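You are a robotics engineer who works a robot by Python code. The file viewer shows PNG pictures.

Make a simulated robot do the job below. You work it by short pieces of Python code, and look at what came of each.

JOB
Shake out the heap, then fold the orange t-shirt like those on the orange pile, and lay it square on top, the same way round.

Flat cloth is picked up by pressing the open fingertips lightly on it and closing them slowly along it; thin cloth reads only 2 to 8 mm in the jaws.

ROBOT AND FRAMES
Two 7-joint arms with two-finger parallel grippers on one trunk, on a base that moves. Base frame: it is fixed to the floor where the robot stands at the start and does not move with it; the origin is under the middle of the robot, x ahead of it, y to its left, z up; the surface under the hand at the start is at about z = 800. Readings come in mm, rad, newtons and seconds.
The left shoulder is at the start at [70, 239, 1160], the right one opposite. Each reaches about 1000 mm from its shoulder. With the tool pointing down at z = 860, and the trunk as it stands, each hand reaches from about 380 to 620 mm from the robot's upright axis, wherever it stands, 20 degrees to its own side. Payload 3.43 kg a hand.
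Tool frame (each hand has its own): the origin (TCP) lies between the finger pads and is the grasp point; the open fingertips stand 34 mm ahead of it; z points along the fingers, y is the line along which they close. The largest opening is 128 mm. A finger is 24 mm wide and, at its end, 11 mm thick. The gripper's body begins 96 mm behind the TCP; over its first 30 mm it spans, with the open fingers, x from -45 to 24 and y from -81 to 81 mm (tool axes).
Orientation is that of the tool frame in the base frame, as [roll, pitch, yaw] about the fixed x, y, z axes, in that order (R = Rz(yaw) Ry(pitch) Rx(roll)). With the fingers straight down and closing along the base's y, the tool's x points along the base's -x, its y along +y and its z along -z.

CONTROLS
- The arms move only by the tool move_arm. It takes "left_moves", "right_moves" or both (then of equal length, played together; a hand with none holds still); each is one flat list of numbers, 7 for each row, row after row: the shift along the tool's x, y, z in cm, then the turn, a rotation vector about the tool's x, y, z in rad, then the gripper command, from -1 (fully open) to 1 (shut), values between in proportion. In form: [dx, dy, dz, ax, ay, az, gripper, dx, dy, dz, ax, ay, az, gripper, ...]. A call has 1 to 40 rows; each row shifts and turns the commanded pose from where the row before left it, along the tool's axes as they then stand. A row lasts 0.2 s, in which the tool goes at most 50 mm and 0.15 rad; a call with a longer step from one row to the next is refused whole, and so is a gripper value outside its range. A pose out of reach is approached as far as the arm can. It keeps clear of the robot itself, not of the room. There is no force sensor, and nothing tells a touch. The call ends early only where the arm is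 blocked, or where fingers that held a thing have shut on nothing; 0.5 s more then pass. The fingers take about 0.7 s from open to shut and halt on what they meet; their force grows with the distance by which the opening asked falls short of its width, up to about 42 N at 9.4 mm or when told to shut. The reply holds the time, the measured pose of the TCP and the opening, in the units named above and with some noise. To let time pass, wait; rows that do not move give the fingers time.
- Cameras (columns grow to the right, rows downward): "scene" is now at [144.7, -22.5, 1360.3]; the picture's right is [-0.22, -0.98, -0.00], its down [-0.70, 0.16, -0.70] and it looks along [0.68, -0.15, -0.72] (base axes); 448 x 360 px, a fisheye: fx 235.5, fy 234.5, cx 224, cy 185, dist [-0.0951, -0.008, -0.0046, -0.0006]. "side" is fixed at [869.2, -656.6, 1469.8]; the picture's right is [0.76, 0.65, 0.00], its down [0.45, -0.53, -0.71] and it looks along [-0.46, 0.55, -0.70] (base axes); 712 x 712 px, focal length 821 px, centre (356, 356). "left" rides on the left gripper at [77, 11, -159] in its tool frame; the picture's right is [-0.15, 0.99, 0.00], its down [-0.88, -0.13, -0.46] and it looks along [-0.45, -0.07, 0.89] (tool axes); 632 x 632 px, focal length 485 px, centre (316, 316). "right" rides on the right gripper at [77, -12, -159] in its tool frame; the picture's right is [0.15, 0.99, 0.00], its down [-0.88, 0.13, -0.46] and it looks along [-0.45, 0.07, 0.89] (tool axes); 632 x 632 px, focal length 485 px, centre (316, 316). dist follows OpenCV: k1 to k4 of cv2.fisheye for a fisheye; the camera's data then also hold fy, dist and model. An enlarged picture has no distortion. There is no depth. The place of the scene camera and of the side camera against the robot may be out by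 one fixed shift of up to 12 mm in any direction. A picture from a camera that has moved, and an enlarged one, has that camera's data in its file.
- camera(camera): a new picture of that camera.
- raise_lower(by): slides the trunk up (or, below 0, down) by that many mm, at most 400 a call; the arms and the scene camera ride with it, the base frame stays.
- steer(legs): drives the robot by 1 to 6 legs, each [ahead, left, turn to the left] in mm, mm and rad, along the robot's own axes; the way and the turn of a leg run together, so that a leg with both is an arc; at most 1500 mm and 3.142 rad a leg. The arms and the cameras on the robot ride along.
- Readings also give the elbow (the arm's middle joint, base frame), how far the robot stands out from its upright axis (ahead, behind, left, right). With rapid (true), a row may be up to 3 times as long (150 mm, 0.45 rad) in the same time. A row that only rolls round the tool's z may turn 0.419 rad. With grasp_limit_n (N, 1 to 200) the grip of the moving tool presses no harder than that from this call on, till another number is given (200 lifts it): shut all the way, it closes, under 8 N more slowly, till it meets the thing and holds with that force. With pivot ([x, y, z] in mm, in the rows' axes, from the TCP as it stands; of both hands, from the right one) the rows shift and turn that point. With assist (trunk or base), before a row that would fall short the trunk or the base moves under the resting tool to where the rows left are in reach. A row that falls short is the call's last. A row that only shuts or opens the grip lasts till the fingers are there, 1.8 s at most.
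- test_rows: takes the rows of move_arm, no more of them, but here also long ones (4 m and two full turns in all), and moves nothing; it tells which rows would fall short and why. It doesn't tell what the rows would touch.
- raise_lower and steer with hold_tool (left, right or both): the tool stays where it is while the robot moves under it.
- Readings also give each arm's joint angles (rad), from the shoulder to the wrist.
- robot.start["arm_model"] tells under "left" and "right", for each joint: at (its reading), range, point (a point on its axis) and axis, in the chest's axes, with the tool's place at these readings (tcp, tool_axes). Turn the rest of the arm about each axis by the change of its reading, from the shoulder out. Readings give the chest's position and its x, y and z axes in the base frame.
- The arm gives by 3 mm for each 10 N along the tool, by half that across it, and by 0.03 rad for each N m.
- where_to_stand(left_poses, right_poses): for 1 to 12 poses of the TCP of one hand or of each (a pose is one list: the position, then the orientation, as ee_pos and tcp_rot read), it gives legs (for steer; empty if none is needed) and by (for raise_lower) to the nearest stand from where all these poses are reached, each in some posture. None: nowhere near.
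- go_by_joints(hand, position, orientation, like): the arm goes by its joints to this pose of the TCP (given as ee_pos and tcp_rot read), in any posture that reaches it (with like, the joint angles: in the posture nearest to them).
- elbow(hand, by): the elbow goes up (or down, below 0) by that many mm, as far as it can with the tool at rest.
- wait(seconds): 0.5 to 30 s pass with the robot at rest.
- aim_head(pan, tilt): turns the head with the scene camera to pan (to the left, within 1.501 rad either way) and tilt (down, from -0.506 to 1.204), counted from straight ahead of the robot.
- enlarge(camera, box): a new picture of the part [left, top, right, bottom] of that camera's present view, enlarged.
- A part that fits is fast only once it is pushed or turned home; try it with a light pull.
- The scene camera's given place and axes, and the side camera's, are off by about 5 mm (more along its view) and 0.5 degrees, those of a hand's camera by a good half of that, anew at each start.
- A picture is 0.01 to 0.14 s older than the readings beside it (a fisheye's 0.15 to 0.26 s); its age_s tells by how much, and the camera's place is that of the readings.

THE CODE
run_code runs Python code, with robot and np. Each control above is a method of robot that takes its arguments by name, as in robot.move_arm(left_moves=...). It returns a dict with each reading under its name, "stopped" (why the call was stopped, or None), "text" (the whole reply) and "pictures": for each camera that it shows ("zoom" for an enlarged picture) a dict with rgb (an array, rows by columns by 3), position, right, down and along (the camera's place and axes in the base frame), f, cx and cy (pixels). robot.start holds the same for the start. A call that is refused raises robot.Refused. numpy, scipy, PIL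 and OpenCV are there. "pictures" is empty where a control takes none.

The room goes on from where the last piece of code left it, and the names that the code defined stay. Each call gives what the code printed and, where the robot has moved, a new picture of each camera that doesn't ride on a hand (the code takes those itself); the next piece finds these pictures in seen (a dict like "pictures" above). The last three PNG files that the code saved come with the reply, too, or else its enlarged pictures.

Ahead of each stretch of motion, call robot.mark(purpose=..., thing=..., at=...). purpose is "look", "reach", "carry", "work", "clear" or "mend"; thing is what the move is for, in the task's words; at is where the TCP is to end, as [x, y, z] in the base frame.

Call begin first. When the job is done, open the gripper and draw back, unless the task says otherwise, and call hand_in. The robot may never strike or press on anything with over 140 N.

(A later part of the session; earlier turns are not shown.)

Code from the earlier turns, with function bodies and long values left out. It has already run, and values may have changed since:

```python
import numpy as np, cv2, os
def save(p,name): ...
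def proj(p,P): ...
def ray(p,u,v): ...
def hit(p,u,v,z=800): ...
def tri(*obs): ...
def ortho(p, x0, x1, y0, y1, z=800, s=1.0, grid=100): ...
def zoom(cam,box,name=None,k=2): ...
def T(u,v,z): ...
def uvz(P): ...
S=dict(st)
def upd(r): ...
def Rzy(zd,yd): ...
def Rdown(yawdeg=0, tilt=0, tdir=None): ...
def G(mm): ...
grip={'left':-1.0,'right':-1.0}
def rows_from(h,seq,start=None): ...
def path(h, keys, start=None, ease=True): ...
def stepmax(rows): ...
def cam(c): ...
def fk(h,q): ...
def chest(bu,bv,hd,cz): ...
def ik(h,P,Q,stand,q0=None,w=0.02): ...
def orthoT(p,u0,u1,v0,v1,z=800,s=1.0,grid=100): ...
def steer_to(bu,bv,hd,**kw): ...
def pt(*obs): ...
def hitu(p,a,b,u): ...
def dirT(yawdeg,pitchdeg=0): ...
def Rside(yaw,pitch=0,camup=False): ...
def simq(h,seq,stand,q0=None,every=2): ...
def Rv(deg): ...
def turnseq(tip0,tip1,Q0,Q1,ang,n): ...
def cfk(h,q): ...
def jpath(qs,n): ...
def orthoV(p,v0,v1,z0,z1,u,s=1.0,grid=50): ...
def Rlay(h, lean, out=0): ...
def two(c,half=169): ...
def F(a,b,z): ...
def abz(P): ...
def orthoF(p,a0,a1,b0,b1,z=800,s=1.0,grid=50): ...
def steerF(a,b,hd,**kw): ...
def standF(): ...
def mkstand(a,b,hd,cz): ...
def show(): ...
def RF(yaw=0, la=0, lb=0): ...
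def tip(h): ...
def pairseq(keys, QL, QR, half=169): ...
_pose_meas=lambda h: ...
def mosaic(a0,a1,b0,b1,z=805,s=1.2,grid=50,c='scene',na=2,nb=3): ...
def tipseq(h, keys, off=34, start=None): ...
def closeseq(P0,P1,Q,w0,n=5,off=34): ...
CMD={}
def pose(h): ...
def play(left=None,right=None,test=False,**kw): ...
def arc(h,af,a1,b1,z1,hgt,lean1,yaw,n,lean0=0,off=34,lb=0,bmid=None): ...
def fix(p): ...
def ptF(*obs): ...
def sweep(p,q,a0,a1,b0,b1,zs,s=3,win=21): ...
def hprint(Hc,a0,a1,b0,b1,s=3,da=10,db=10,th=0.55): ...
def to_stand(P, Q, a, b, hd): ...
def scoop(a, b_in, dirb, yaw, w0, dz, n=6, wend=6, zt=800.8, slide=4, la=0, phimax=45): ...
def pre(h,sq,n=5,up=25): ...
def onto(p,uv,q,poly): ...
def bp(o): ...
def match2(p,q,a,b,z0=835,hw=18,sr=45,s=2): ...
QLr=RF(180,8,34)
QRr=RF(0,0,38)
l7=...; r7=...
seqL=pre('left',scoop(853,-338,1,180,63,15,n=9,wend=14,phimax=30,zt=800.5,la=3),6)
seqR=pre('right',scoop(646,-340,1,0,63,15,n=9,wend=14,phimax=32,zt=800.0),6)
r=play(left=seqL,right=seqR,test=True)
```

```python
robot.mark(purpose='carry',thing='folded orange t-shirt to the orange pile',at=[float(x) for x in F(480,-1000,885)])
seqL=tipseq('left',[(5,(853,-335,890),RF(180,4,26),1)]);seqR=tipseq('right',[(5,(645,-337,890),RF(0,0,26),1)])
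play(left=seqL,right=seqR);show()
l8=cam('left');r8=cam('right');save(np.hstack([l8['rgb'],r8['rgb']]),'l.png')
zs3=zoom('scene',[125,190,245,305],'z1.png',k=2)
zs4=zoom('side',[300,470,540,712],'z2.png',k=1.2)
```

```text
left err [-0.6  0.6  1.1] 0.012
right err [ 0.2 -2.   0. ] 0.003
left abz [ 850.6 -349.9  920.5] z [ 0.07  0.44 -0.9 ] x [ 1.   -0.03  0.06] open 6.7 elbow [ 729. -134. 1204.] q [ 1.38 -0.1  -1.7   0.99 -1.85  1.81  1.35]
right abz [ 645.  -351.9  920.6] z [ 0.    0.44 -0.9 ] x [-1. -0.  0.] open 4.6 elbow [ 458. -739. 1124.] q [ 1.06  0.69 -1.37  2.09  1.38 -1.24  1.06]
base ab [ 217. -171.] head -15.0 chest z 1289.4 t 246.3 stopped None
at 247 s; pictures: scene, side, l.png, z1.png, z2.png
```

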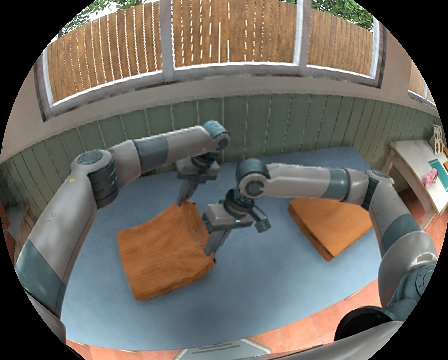

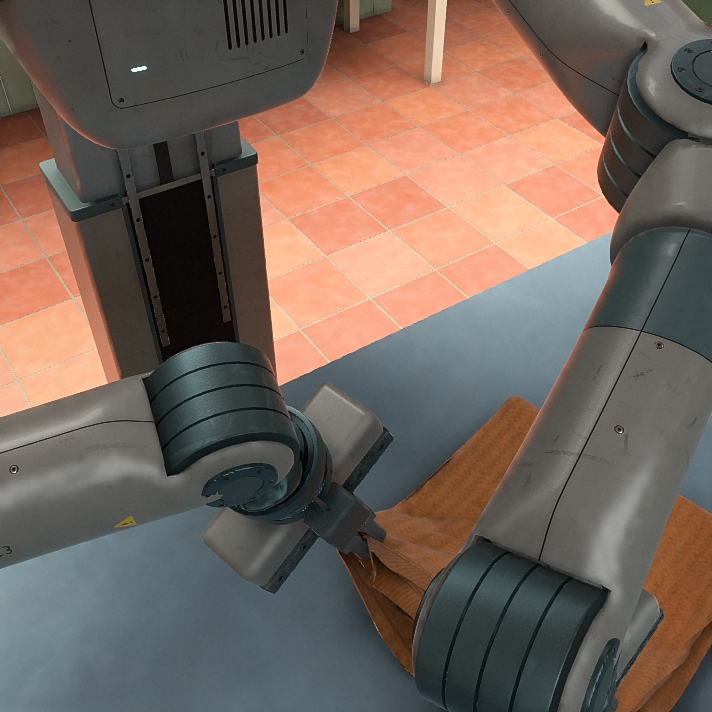

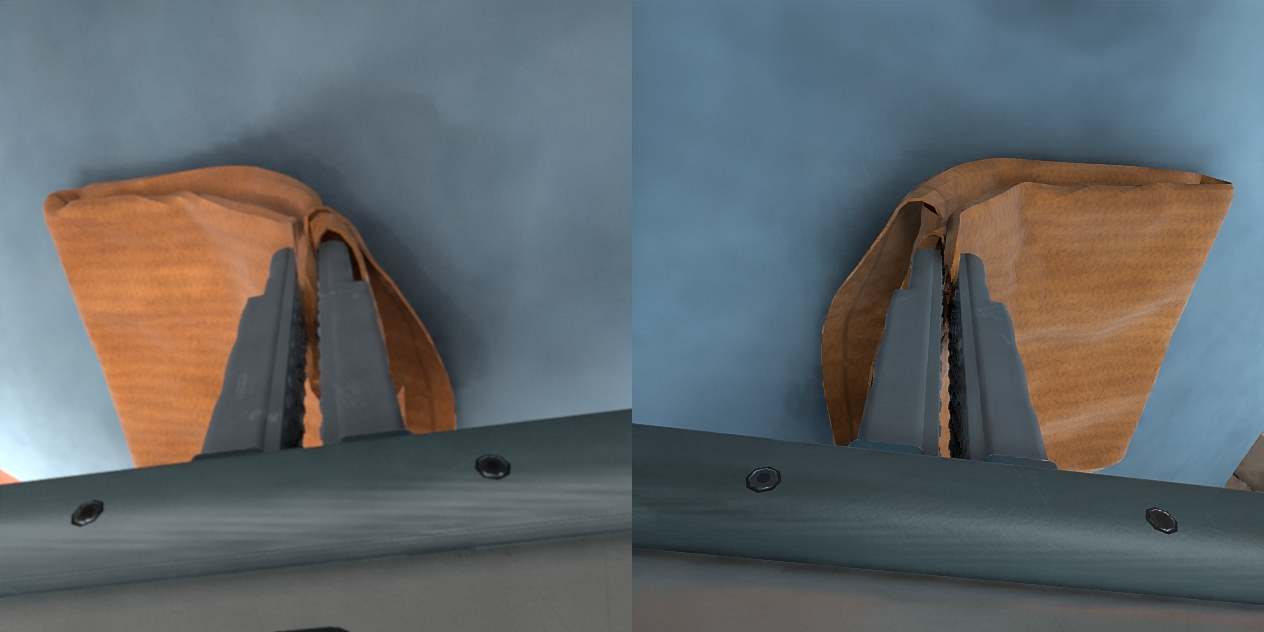

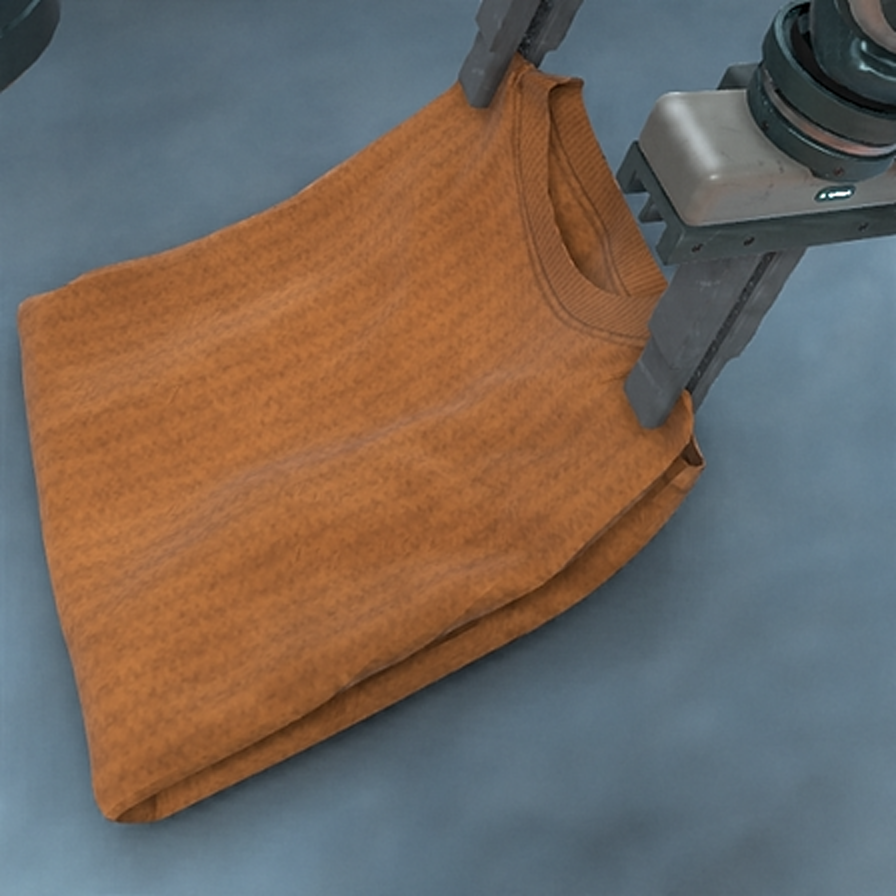

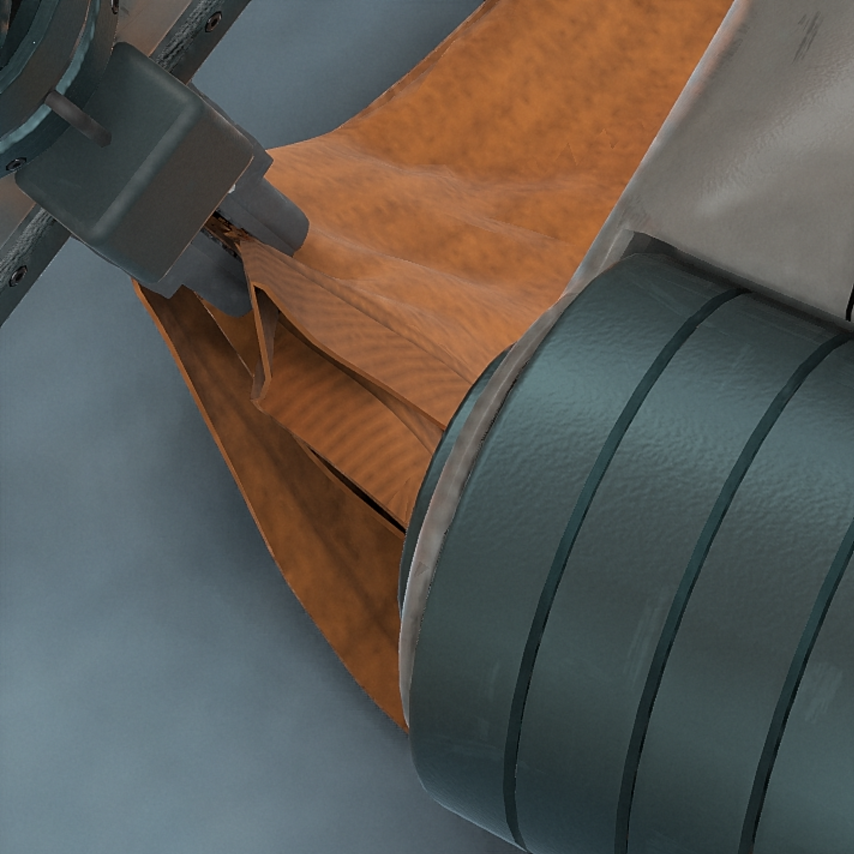

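```python
import inspect
show()
```

```text
left abz [ 850.6 -349.9  920.5] z [ 0.07  0.44 -0.9 ] x [ 1.   -0.03  0.06] open 6.7 elbow [ 729. -134. 1204.] q [ 1.38 -0.1  -1.7   0.99 -1.85  1.81  1.35]
right abz [ 645.  -351.9  920.6] z [ 0.    0.44 -0.9 ] x [-1. -0.  0.] open 4.6 elbow [ 458. -739. 1124.] q [ 1.06  0.69 -1.37  2.09  1.38 -1.24  1.06]
base ab [ 217. -171.] head -15.0 chest z 1289.4 t 246.3 stopped None
at 247 s; pictures: none, as the robot has not moved
```

```python
ps=cam('side');pl=cam('left');pr=cam('right');pc=cam('scene')
c=proj(ps,np.array([F(749,-260,850)]))[0];print(c)
zoom('side',[int(c[0]-220),int(c[1]-220),int(c[0]+220),int(c[1]+220)],'a.png',1)
save(np.hstack([pl['rgb'],pr['rgb']]),'b.png')
save(cv2.resize(np.asarray(pc['rgb']).astype(np.uint8),None,fx=2,fy=2,interpolation=cv2.INTER_CUBIC),'c.png')
print({k:v for k,v in S.items() if k not in('pictures','text')})
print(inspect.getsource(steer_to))
```

```text
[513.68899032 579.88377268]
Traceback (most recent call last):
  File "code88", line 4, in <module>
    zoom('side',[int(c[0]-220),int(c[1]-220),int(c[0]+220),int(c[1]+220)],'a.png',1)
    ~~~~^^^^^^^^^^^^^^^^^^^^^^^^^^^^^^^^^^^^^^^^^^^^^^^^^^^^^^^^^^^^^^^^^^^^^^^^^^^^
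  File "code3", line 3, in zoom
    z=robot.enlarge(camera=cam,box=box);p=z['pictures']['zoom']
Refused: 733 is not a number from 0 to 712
at 247 s; pictures: none, as the robot has not moved
```

```python
zoom('side',[300,300,712,712],'a.png',1)
save(np.hstack([pl['rgb'],pr['rgb']]),'b.png')
save(cv2.resize(np.asarray(pc['rgb']).astype(np.uint8),None,fx=2,fy=2,interpolation=cv2.INTER_CUBIC),'c.png')
print({k:v for k,v in S.items() if k not in('pictures','text')})
```

```text
{'stopped': None, 'clock': 246.3, 'left_ee_pos': [833.3, -387.5, 921.6], 'left_tcp_rot': [-2.681, -0.07, -0.084], 'left_opening': 6.7, 'left_joint angles': [1.377, -0.098, -1.696, 0.99, -1.85, 1.806, 1.346], 'left_elbow': [722.0, -167.0, 1204.0], 'right_ee_pos': [628.5, -382.8, 920.6], 'right_tcp_rot': [2.686, -0.002, 3.094], 'right_opening': 4.6, 'right_joint angles': [1.059, 0.693, -1.372, 2.094, 1.379, -1.241, 1.061], 'right_elbow': [424.0, -759.0, 1124.0], 'trunk travel left (down, up)': [-770.0, 170.0], 'robot x, y, heading': [208.8, -180.8, -0.307], 'stands out': [760.0, 300.0, 300.0, 560.0], 'chest position': [215.1, -182.6, 1289.4], 'chest axes': [[0.9535, -0.3012, -0.0045], [0.3012, 0.9536, 0.0012], [0.0039, -0.0025, 1.0]], 'head pan, tilt': [-0.218, 0.794], 'arm_model': {'left': {'at': [1.74411, 0.11484, -1.43658, 1.21231, -1.46189, 1.77256, -2.02092], 'range': [[-1.15192, 2.96706], [-0.40143, 2.56563], [-2.56563, 2.56563], [0.03491, 2.51327], [-2.86234, 2.86234], [-2.00713, 2.00713], [-3.00197, 3.00197]], 'point': [[65.7, 165.5, 0.3], [65.7, 241.6, 0.1], [191.4, 256.4, 22.6], [487.5, 258.7, 80.0], [562.2, 178.6, 105.7], [659.7, -23.1, 152.7], [660.0, -23.3, 97.7]], 'axis': [[0.0, -1.0, 0.0019], [-0.1762, 0.0019, 0.9844], [-0.9779, -0.1149, -0.1748], [0.1897, -0.1348, -0.9726], [-0.4257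, 0.8813, -0.2052], [0.9001, 0.4356, 0.0034], [-0.0052, 0.0029, 1.0]], 'slides': [False, False, False, False, False, False, False], 'tcp': [660.9, -23.8, -83.3], 'tool_axes': [[-1.0, -0.0006, -0.0052], [-0.0006, 1.0, -0.0029], [0.0052, -0.0029, -1.0]]}, 'right': {'at': [2.62009, 1.32244, -2.17625, 2.21046, -1.13726, 1.77081, -2.28446], 'range': [[-1.15192, 2.96706], [-0.40143, 2.56563], [-2.56563, 2.56563], [0.03491, 2.51327], [-2.86234, 2.86234], [-2.00713, 2.00713], [-3.00197, 3.00197]], 'point': [[65.7, -161.1, 0.9], [65.7, -237.2, 1.1], [81.3, -361.8, 28.7], [146.8, -645.7, 106.7], [236.3, -587.3, 142.0], [382.9, -417.6, 188.0], [383.3, -417.8, 133.0]], 'axis': [[0.0, -1.0, 0.0019], [0.869, -0.0009, -0.4949], [0.1216, -0.9689, 0.2154], [-0.4415, 0.1415, 0.886], [0.6406, 0.7411, 0.2008], [-0.7556, 0.655, -0.007], [0.0067, -0.003, -1.0]], 'slides': [False, False, False, False, False, False, False], 'tcp': [384.5, -418.4, -48.0], 'tool_axes': [[-1.0, 0.0006, -0.0067], [0.0006, 1.0, -0.003], [0.0067, -0.003, -1.0]]}}, "left joints allow a turn about the tool's z of": [4.363, -1.745], "right joints allow a turn about the tool's z of": [1.92, -4.014], 'left hand out of reach, approached as far as the arm can': 'row 6 (row 6: joint 4 at its end (1 is at the shoulder); short by 33.0 mm and 0.087 rad)', 'stopped in row 12 (left hand)': 'the held thing left the tool; the commanded pose is now the measured one'}
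at 247 s; pictures: a.png, b.png, c.png
```

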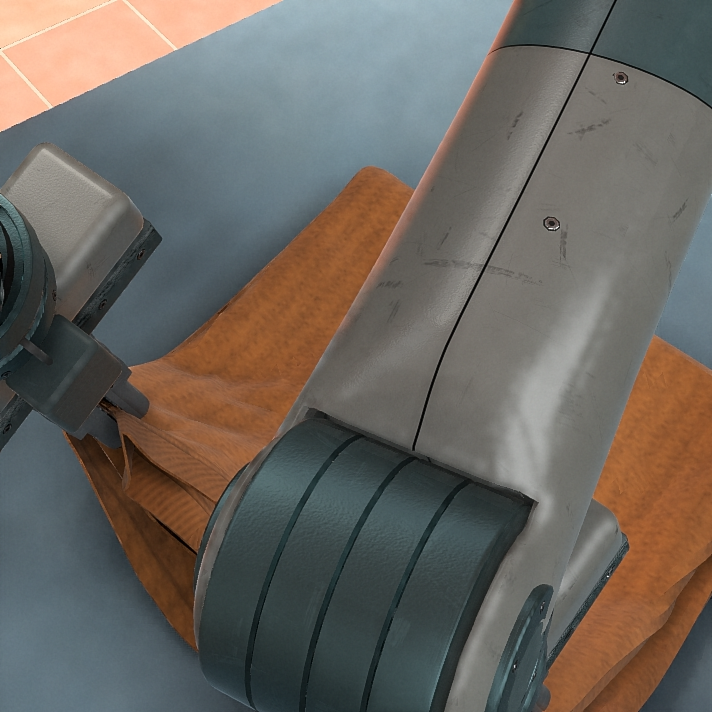

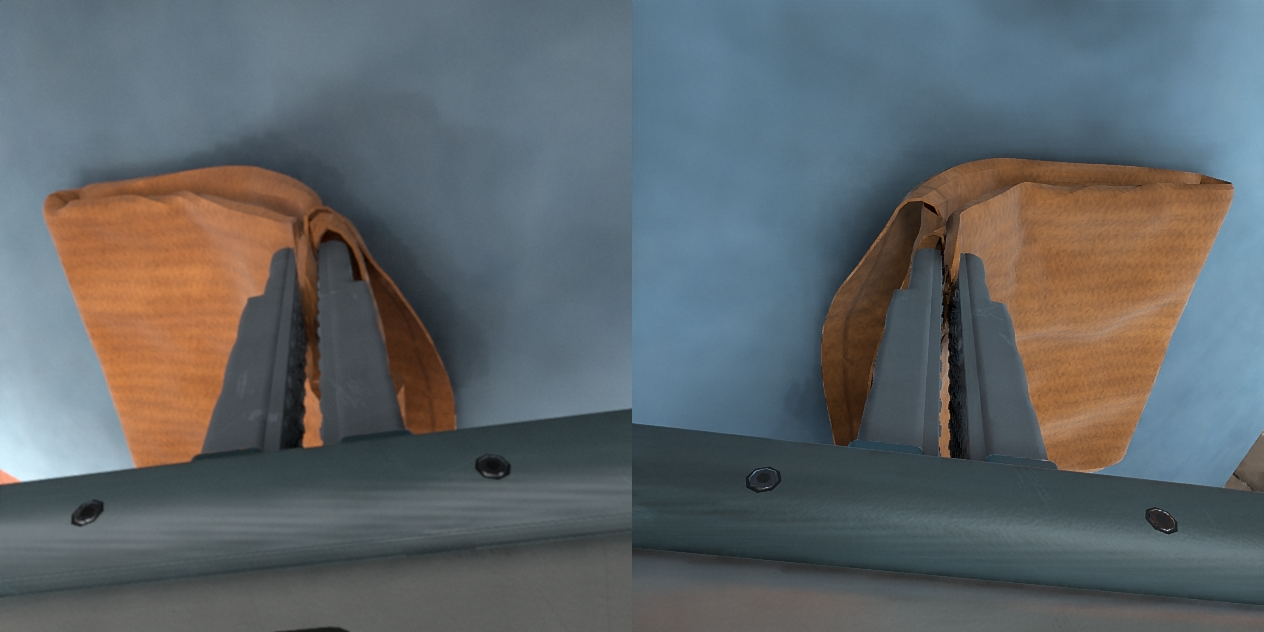

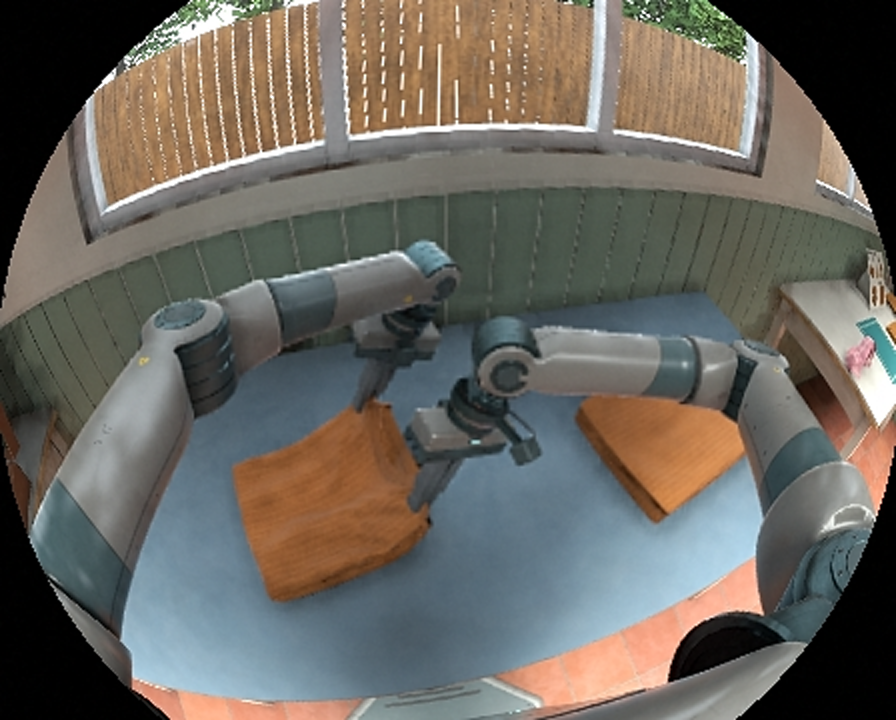

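```python
print(grip)
def lift_keys(a,yaw):
    return [(5,(a,-300,990),RF(yaw,4 if yaw else 0,24),None),(5,(a,-255,1090),RF(yaw,6 if yaw else 0,20),None),(5,(a,-215,1180),RF(yaw,8 if yaw else 0,16),None)]
L=tipseq('left',lift_keys(853,180));Rr=tipseq('right',lift_keys(645,0))
r=play(L,Rr,test=True)
simq('left',L,standF());simq('right',Rr,standF())
```

```text
{'left': np.float64(1.0), 'right': np.float64(1.0)}
{'left_moves': (np.float64(24.8), np.float64(0.016)), 'right_moves': (np.float64(25.0), np.float64(0.014))}
every row is in reach
l 0 [ 1.39 -0.1  -1.69  0.96 -1.84  1.81  1.31] 0.0 0.0 [ 736.   40. 1210.]
l 2 [ 1.44 -0.03 -1.65  1.09 -1.8   1.86  1.36] 0.0 0.0 [ 745.   68. 1233.]
l 4 [ 1.5   0.04 -1.61  1.19 -1.76  1.91  1.39] 0.0 0.0 [ 750.   96. 1259.]
l 6 [ 1.55  0.1  -1.57  1.3  -1.72  1.94  1.42] 0.0 0.0 [ 752.  125. 1281.]
l 8 [ 1.61  0.17 -1.55  1.39 -1.67  1.96  1.44] 0.0 0.0 [ 751.  153. 1309.]
l 10 [ 1.68  0.23 -1.55  1.46 -1.61  1.96  1.45] 0.0 0.0 [ 746.  178. 1339.]
l 12 [ 1.76  0.28 -1.54  1.51 -1.55  1.96  1.44] 0.0 0.0 [ 737.  202. 1372.]
l 14 [ 1.8   0.32 -1.53  1.54 -1.52  1.96  1.44] 0.0 0.0 [ 730.  218. 1389.]
r 0 [ 1.08  0.67 -1.37  2.08  1.4  -1.26  1.07] 0.0 0.0 [ 621. -605. 1131.]
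r 2 [ 1.15  0.64 -1.34  2.12  1.44 -1.32  1.15] 0.0 0.0 [ 640. -592. 1151.]
r 4 [ 1.23  0.59 -1.31  2.15  1.5  -1.38  1.24] 0.0 0.0 [ 661. -575. 1175.]
r 6 [ 1.31  0.52 -1.29  2.16  1.56 -1.43  1.33] 0.0 0.0 [ 682. -551. 1203.]
r 8 [ 1.4   0.45 -1.27  2.14  1.62 -1.48  1.41] 0.0 0.0 [ 701. -525. 1233.]
r 10 [ 1.48  0.39 -1.24  2.11  1.69 -1.53  1.47] 0.0 0.0 [ 715. -498. 1266.]
r 12 [ 1.57  0.31 -1.22  2.06  1.76 -1.57  1.52] 0.0 0.0 [ 724. -469. 1303.]
r 14 [ 1.63  0.27 -1.2   2.02  1.81 -1.61  1.54] 0.0 0.0 [ 728. -448. 1328.]
at 247 s; pictures: scene, side
```

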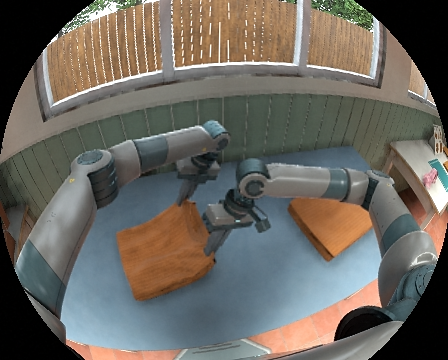

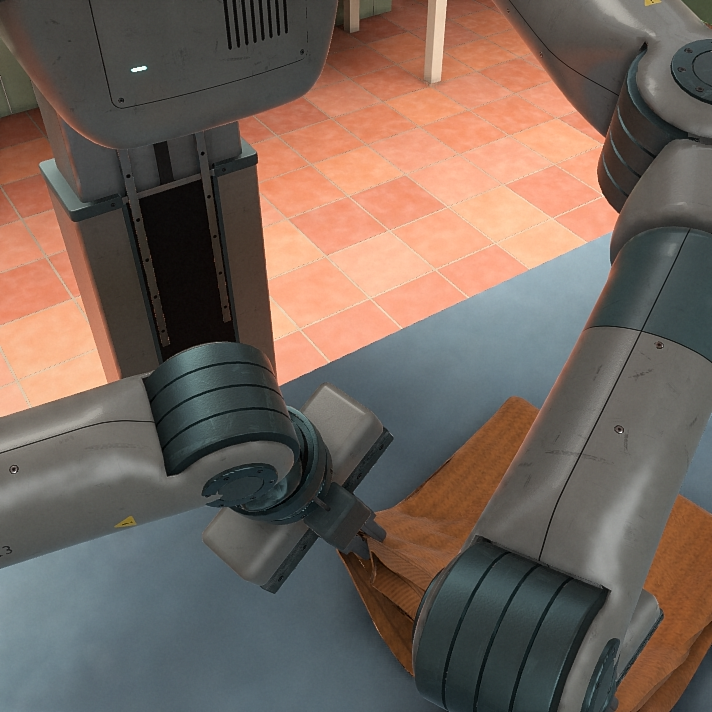

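```python
def lift_keys(a,yaw):
    k=1 if yaw else 0
    return [(5,(a,-283,997),RF(yaw,4*k,24),None),(5,(a,-198,1082),RF(yaw,6*k,20),None),(4,(a,-125,1135),RF(yaw,8*k,15),None),(4,(a,-88,1180),RF(yaw,9*k,12),None)]
L=tipseq('left',lift_keys(853,180));Rr=tipseq('right',lift_keys(645,0))
r=play(L,Rr,test=True)
simq('left',L,standF(),every=4);simq('right',Rr,standF(),every=4)
if 'every row is in reach' in r['text']:
    robot.mark(purpose='carry',thing='folded orange t-shirt to the pile',at=[float(x) for x in Rr[-1][0]])
    play(L[:8],Rr[:8]);show()
    pl=cam('left');pr=cam('right');save(np.hstack([pl['rgb'],pr['rgb']]),'b.png')
    zoom('scene',[90,110,270,290],'a.png',1)
```

```text
{'left_moves': (np.float64(27.6), np.float64(0.023)), 'right_moves': (np.float64(27.8), np.float64(0.022))}
every row is in reach
l 0 [ 1.39 -0.09 -1.68  0.97 -1.84  1.81  1.32] 0.0 0.0 [ 737.   42. 1211.]
l 4 [ 1.51  0.08 -1.6   1.26 -1.75  1.92  1.4 ] 0.0 0.0 [ 751.  115. 1262.]
l 8 [ 1.6   0.28 -1.55  1.52 -1.67  1.96  1.46] 0.0 0.0 [ 745.  201. 1306.]
l 12 [ 1.68  0.5  -1.49  1.74 -1.61  1.96  1.45] 0.0 0.0 [ 716.  291. 1337.]
l 16 [ 1.77  0.63 -1.46  1.81 -1.55  1.96  1.4 ] 0.0 0.0 [ 685.  343. 1364.]
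l 17 [ 1.77  0.65 -1.45  1.82 -1.54  1.96  1.39] 0.0 0.0 [ 681.  348. 1367.]
r 0 [ 1.08  0.67 -1.37  2.08  1.4  -1.26  1.07] 0.0 0.0 [ 622. -604. 1132.]
r 4 [ 1.24  0.54 -1.31  2.15  1.5  -1.38  1.29] 0.0 0.0 [ 671. -559. 1177.]
r 8 [ 1.4   0.34 -1.29  2.11  1.58 -1.48  1.49] 0.0 0.0 [ 717. -478. 1230.]
r 12 [ 1.54  0.1  -1.28  1.98  1.65 -1.56  1.62] 0.0 0.0 [ 739. -378. 1290.]
r 16 [ 1.66 -0.05 -1.25  1.83  1.73 -1.62  1.66] 0.0 0.0 [ 735. -313. 1340.]
r 17 [ 1.68 -0.07 -1.25  1.81  1.74 -1.64  1.66] 0.0 0.0 [ 733. -305. 1347.]
left err [-0.6 -0.   1.2] 0.009
right err [ 1.  -1.7  0.3] 0.009
left abz [ 849.9 -246.9 1082. ] z [ 0.09  0.37 -0.93] x [ 1.   -0.03  0.08] open 6.7 elbow [ 769.   -2. 1358.] q [ 1.75  0.22 -1.8   1.52 -1.51  1.76  1.49]
right abz [ 645.  -246.8 1082.1] z [-0.    0.37 -0.93] x [-1. -0.  0.] open 4.6 elbow [ 575. -656. 1217.] q [ 1.37  0.4  -1.3   2.16  1.56 -1.45  1.47]
base ab [ 217. -171.] head -15.0 chest z 1288.6 t 249.0 stopped None
at 250 s; pictures: scene, side, b.png, a.png
```

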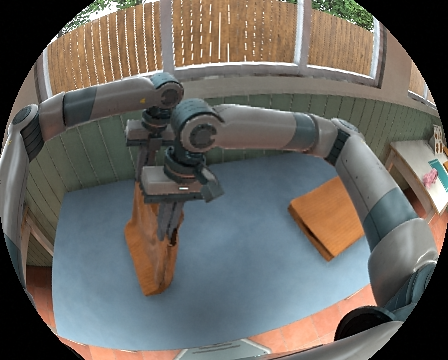

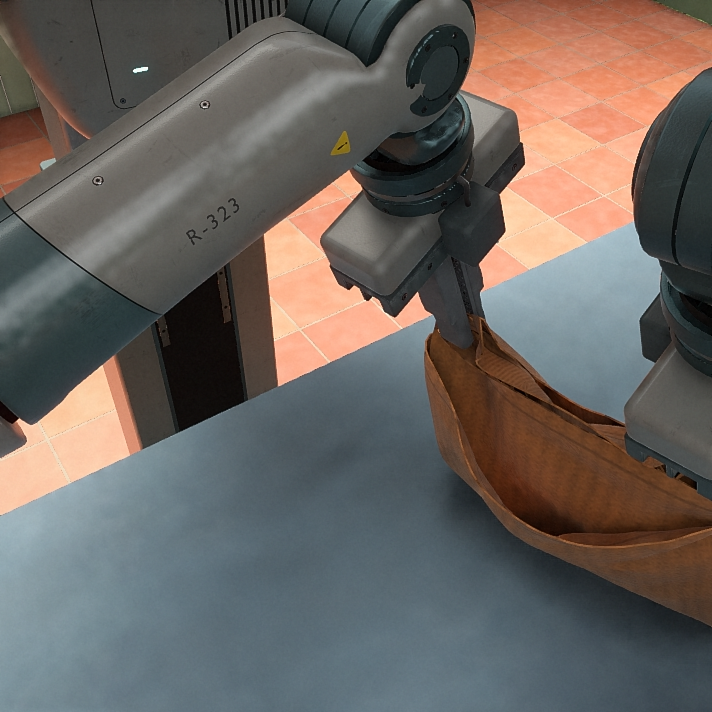

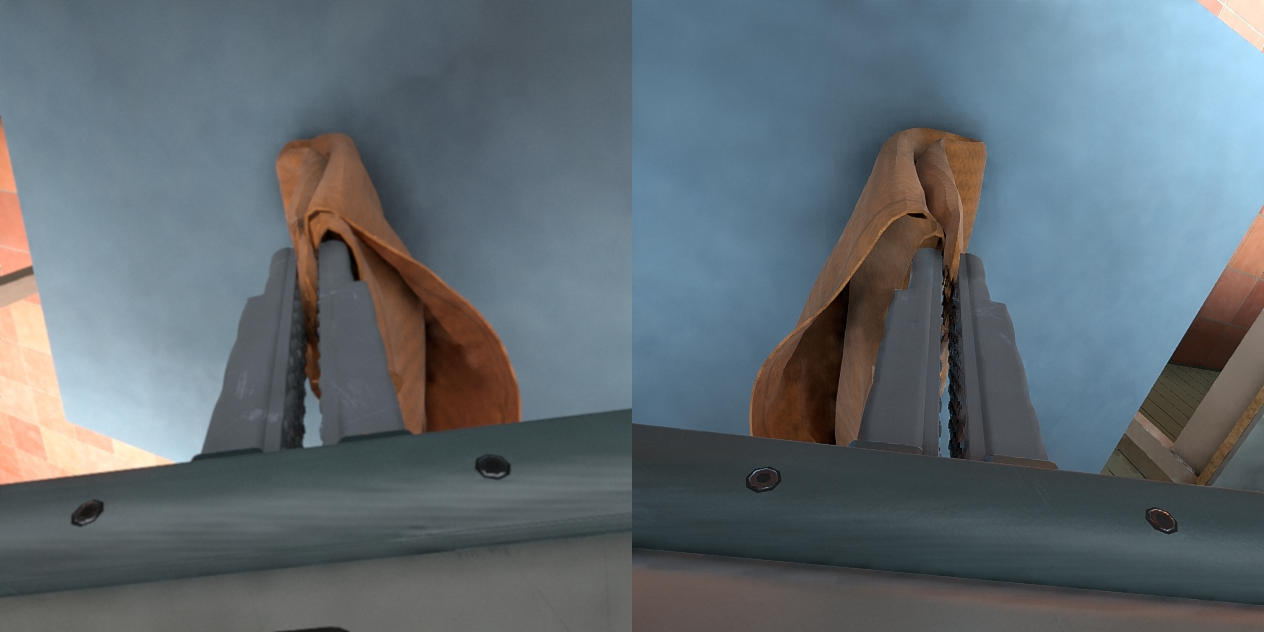

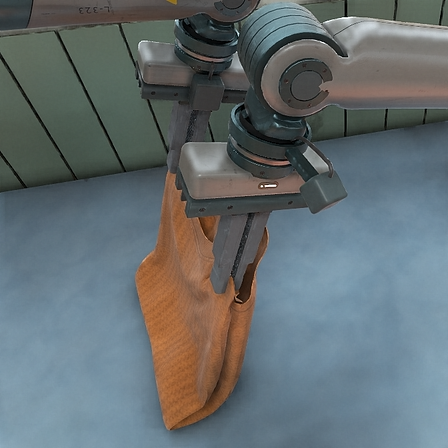

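```python
def lift2(a,yaw):
    k=1 if yaw else 0
    return [(4,(a,-172,1112),RF(yaw,7*k,18),None),(6,(a,-100,1180),RF(yaw,9*k,12),None)]
L=tipseq('left',lift2(853,180));Rr=tipseq('right',lift2(645,0))
r=play(L,Rr,test=True)
if 'every row is in reach' in r['text']:
    play(L,Rr);show()
    pl=cam('left');pr=cam('right');save(np.hstack([pl['rgb'],pr['rgb']]),'b.png')
    zoom('scene',[40,80,240,280],'a.png',2)
```

```text
{'left_moves': (np.float64(25.6), np.float64(0.018)), 'right_moves': (np.float64(25.6), np.float64(0.017))}
every row is in reach
left err [-0.4  1.6  1.9] 0.008
right err [ 0.6 -2.7  1.2] 0.004
left abz [ 847.7 -107.  1212.8] z [ 0.16  0.21 -0.97] x [ 0.99 -0.03  0.15] open 6.7 elbow [ 729.  176. 1438.] q [ 2.    0.63 -1.75  1.84 -1.41  1.74  1.41]
right abz [ 645.  -107.1 1213.3] z [-0.    0.21 -0.98] x [-1. -0.  0.] open 4.6 elbow [ 645. -483. 1351.] q [ 1.69 -0.04 -1.24  1.86  1.76 -1.63  1.68]
base ab [ 217. -171.] head -15.0 chest z 1289.8 t 252.9 stopped None
at 254 s; pictures: scene, side, b.png, a.png
```

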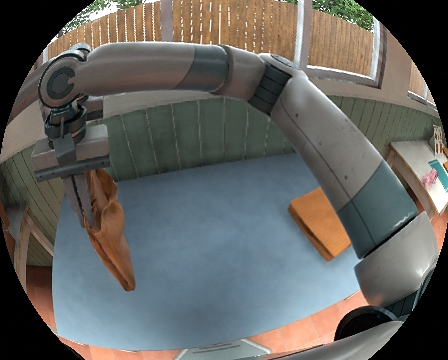

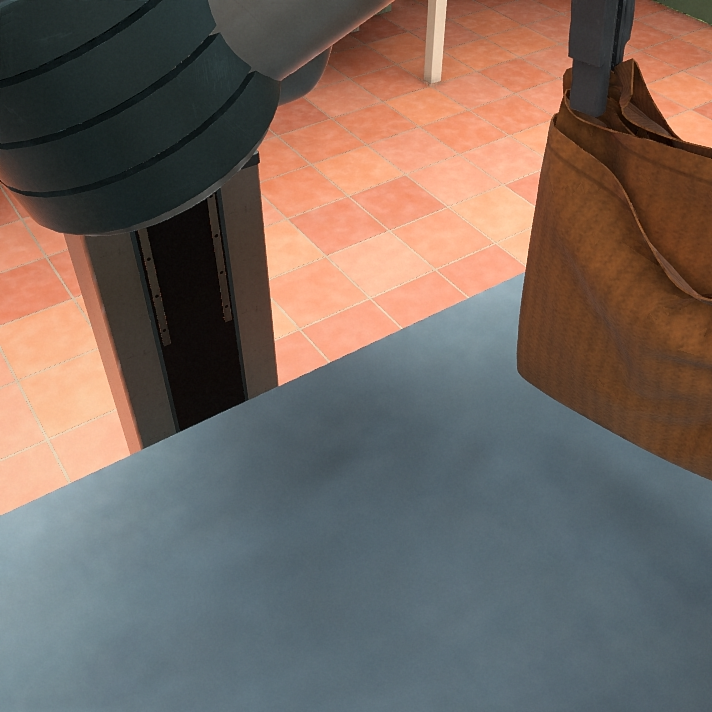

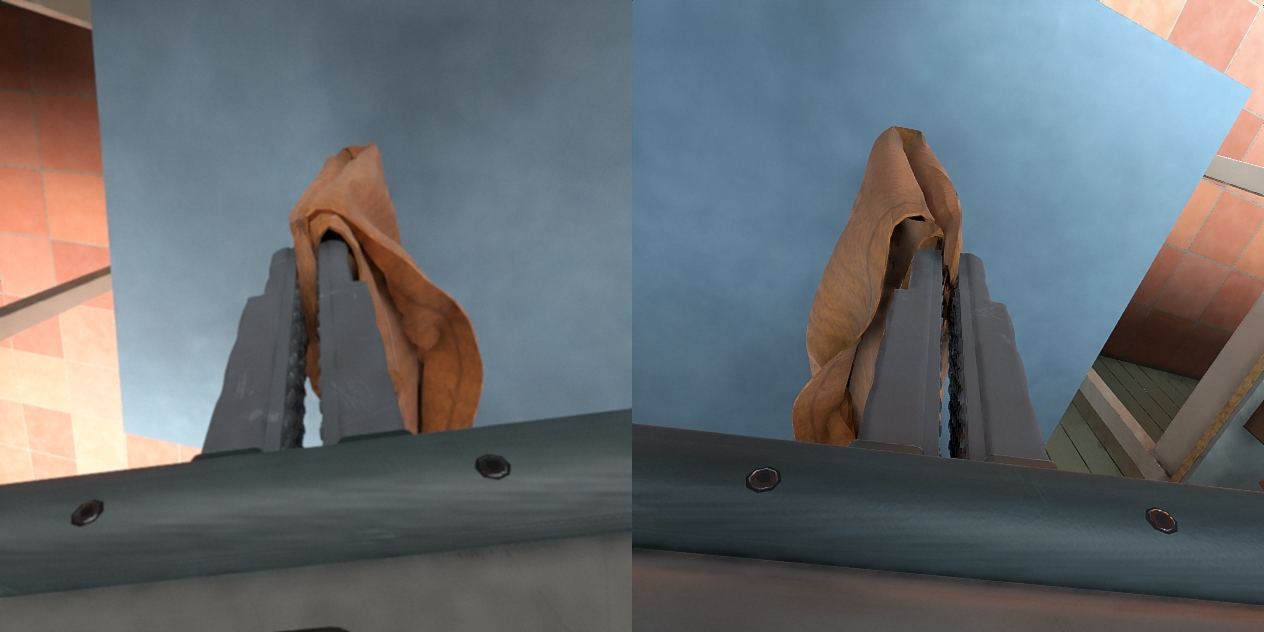

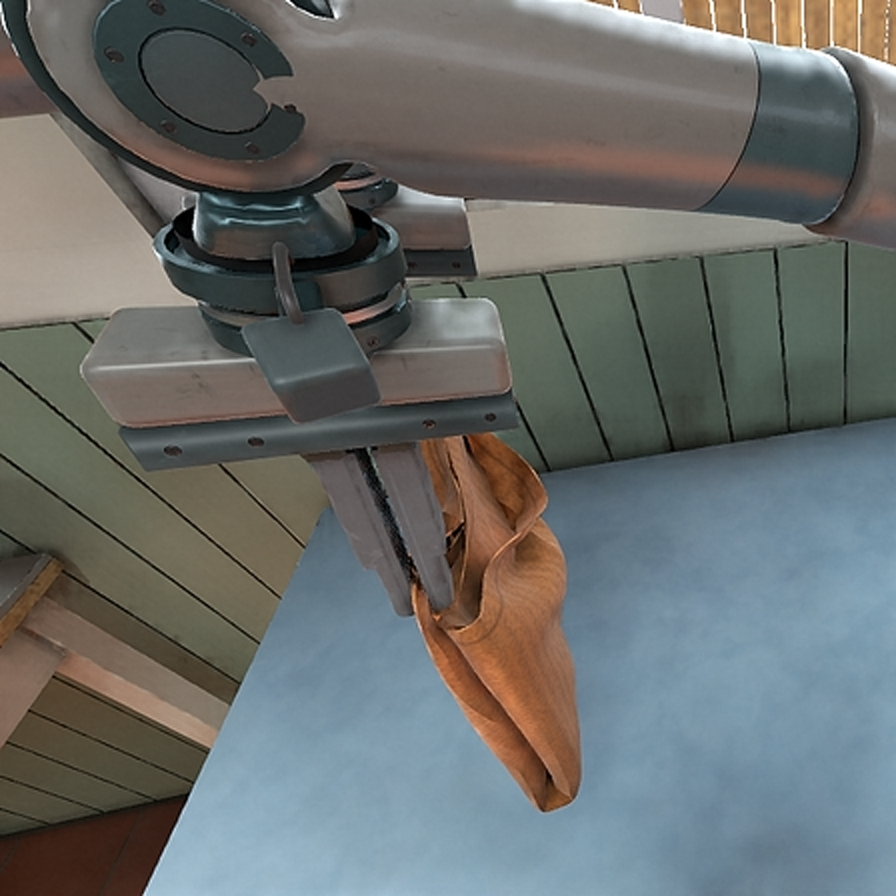

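```python
ps=cam('side');pl=cam('left');pr=cam('right')
zs=zoom('scene',[40,120,200,300])
save(cv2.resize(np.asarray(zs['rgb']).astype(np.uint8),None,fx=2,fy=2,interpolation=cv2.INTER_CUBIC),'a.png');print(zs['rgb'].shape)
zr=zoom('right',[160,100,360,300],'b.png',1);zl=zoom('left',[260,110,460,310],'c.png',1);print(zr['rgb'].shape)
```

```text
(448, 448, 3)
(632, 632, 3)
at 254 s; pictures: a.png, b.png, c.png
```

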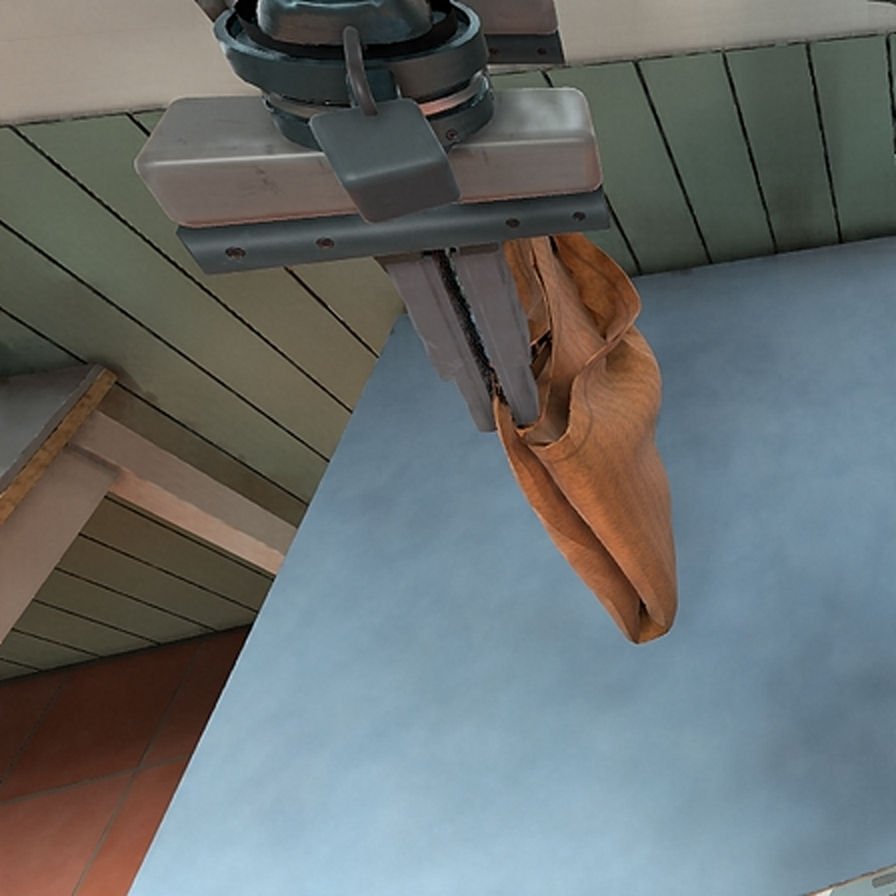

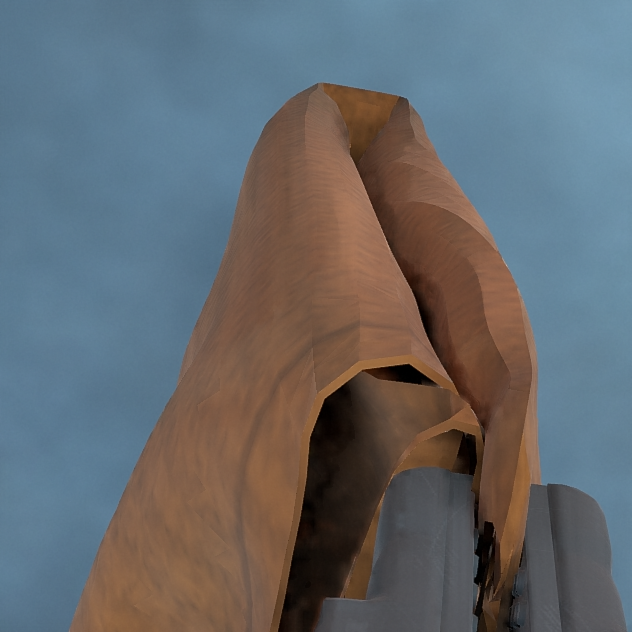

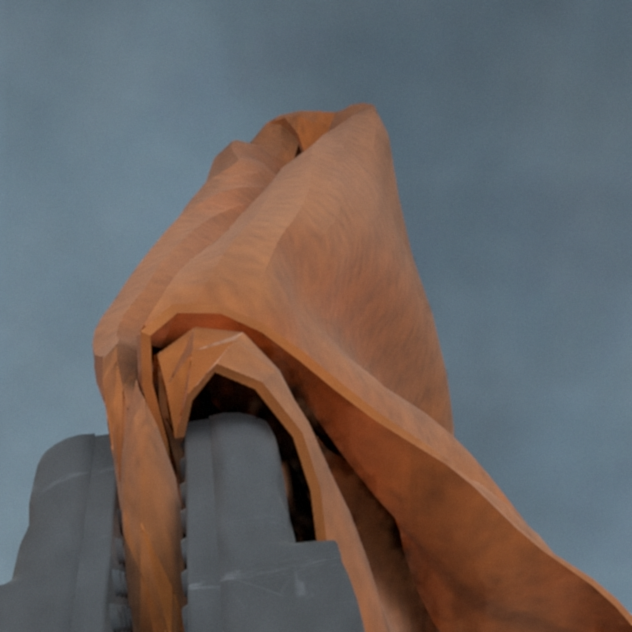

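```python
P1=ptF((fix(zs),637/2,642/2),(zr,405,97))
P2=ptF((fix(zs),668/2,632/2),(zr,321,84))
P3=ptF((fix(zs),668/2,632/2),(zr,321,84),(ps,520,376))
for z in(870,880,890): print(z,abz(hit(zl,372,105,z)).round(0),abz(hit(zl,290,113,z)).round(0),abz(hit(zr,405,97,z)).round(0),abz(hit(zr,321,84,z)).round(0))
im=mosaic(380,800,-1100,-600,z=845,s=1.6,na=2,nb=2);save(im,'a.png')
```

```text
abz [625. -68. 882.] [0.6 0.6]
abz [625. -92. 874.] [1.5 1.5]
abz [625. -90. 880.] [3.6 3.6 6.3]
870 [905. -94. 870.] [906. -69. 870.] [626. -66. 870.] [626. -93. 870.]
880 [905. -96. 880.] [906. -70. 880.] [625. -68. 880.] [624. -94. 880.]
890 [905. -97. 890.] [906. -72. 890.] [624. -70. 890.] [623. -95. 890.]
at 254 s; pictures: a.png
```

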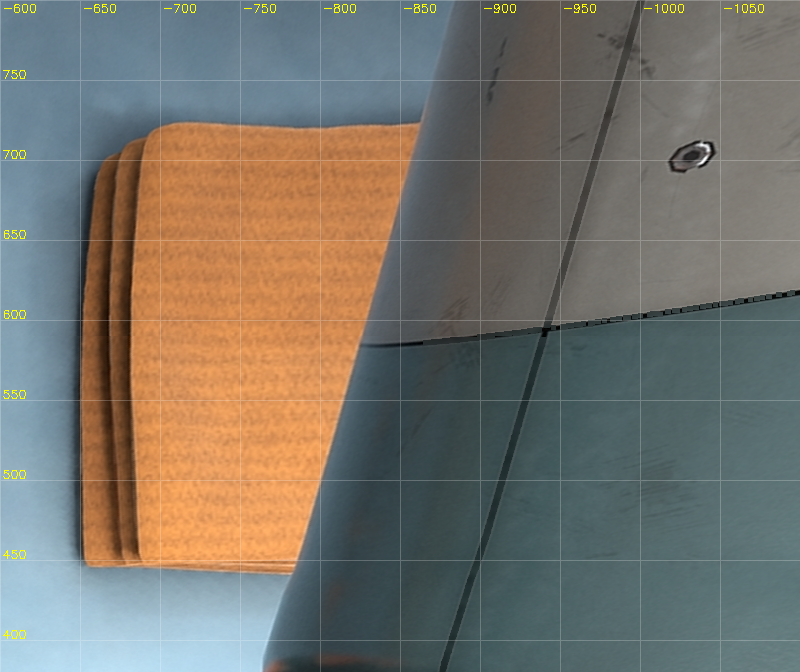

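```python
robot.mark(purpose='carry',thing='folded orange t-shirt to the pile',at=[float(x) for x in F(474,-730,1213)])
r=steerF(46,-795,-15);CMD.clear();print(r['stopped']);show()
pl=cam('left');pr=cam('right');save(np.hstack([pl['rgb'],pr['rgb']]),'b.png')
im=mosaic(380,800,-1100,-600,z=845,s=1.6,na=2,nb=2);save(im,'a.png')
```

```text
None
left abz [ 673.3 -741.6 1215.2] z [ 0.17  0.21 -0.96] x [ 0.99 -0.04  0.16] open 6.7 elbow [ 556. -457. 1438.] q [ 2.    0.63 -1.75  1.84 -1.41  1.74  1.41]
right abz [ 471.6 -745.5 1214.4] z [-0.    0.21 -0.98] x [-1.  0.  0.] open 4.6 elbow [  471. -1117.  1350.] q [ 1.69 -0.04 -1.24  1.86  1.75 -1.63  1.68]
base ab [  42. -803.] head -15.0 chest z 1289.8 t 257.2 stopped None
at 260 s; pictures: scene, side, b.png, a.png
```

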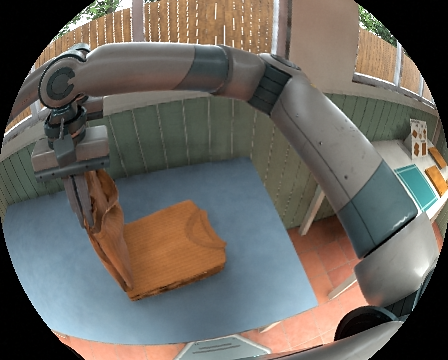

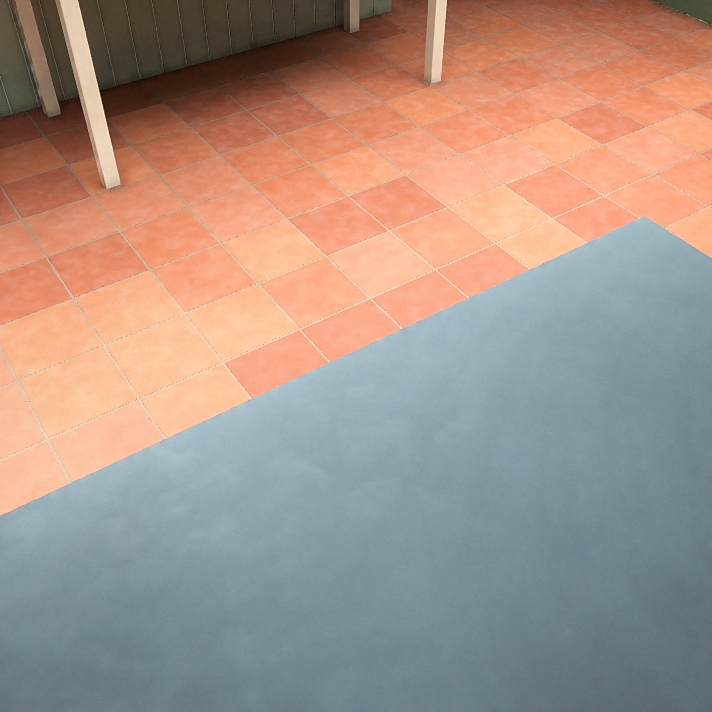

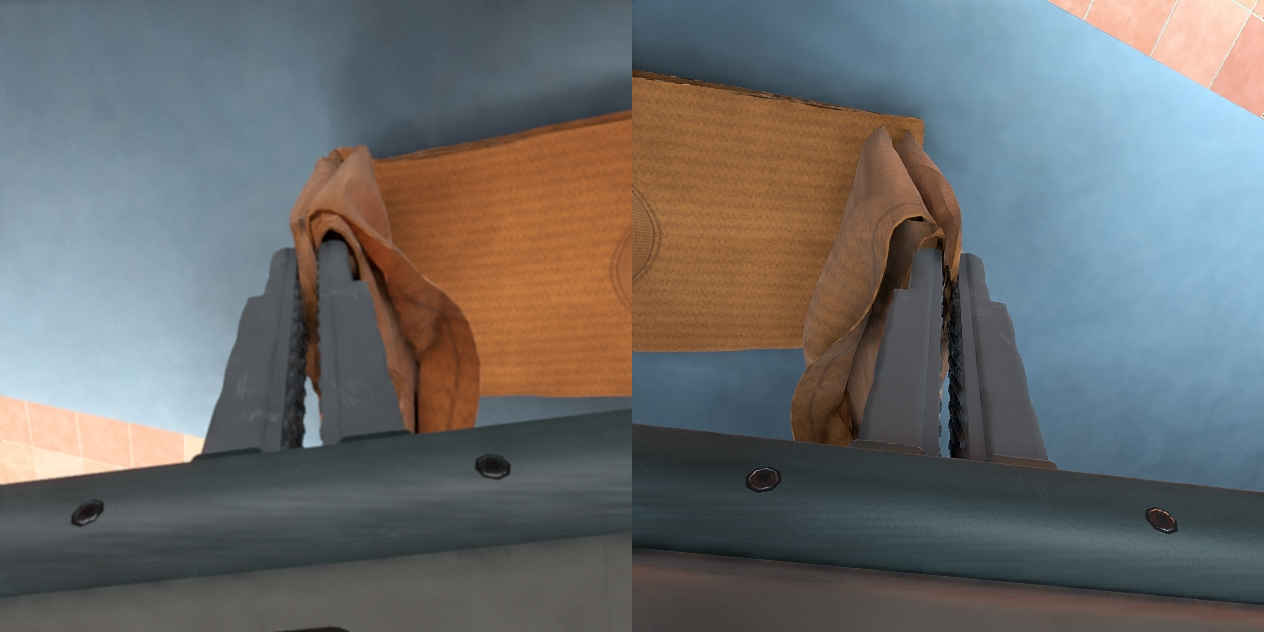

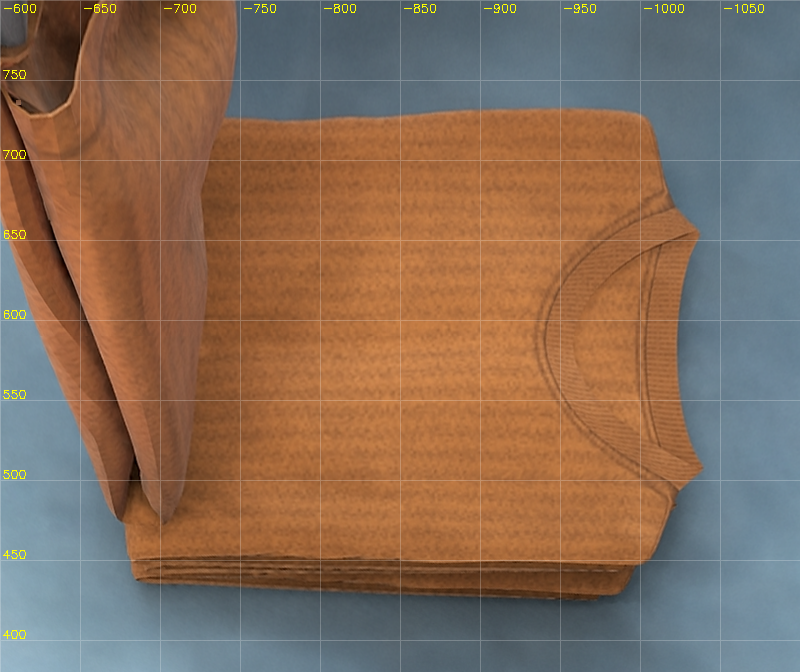

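```python
ol=orthoF(pl,380,800,-1100,-600,845,1.3,50);orr=orthoF(pr,380,800,-1100,-600,845,1.3,50)
save(np.hstack([ol,orr]),'a.png')
zr=zoom('right',[160,70,360,270],'b.png',1)
zs=zoom('scene',[100,240,180,320]);save(cv2.resize(np.asarray(zs['rgb']).astype(np.uint8),None,fx=2,fy=2,interpolation=cv2.INTER_CUBIC),'c.png')
```

```text
at 260 s; pictures: a.png, b.png, c.png
```

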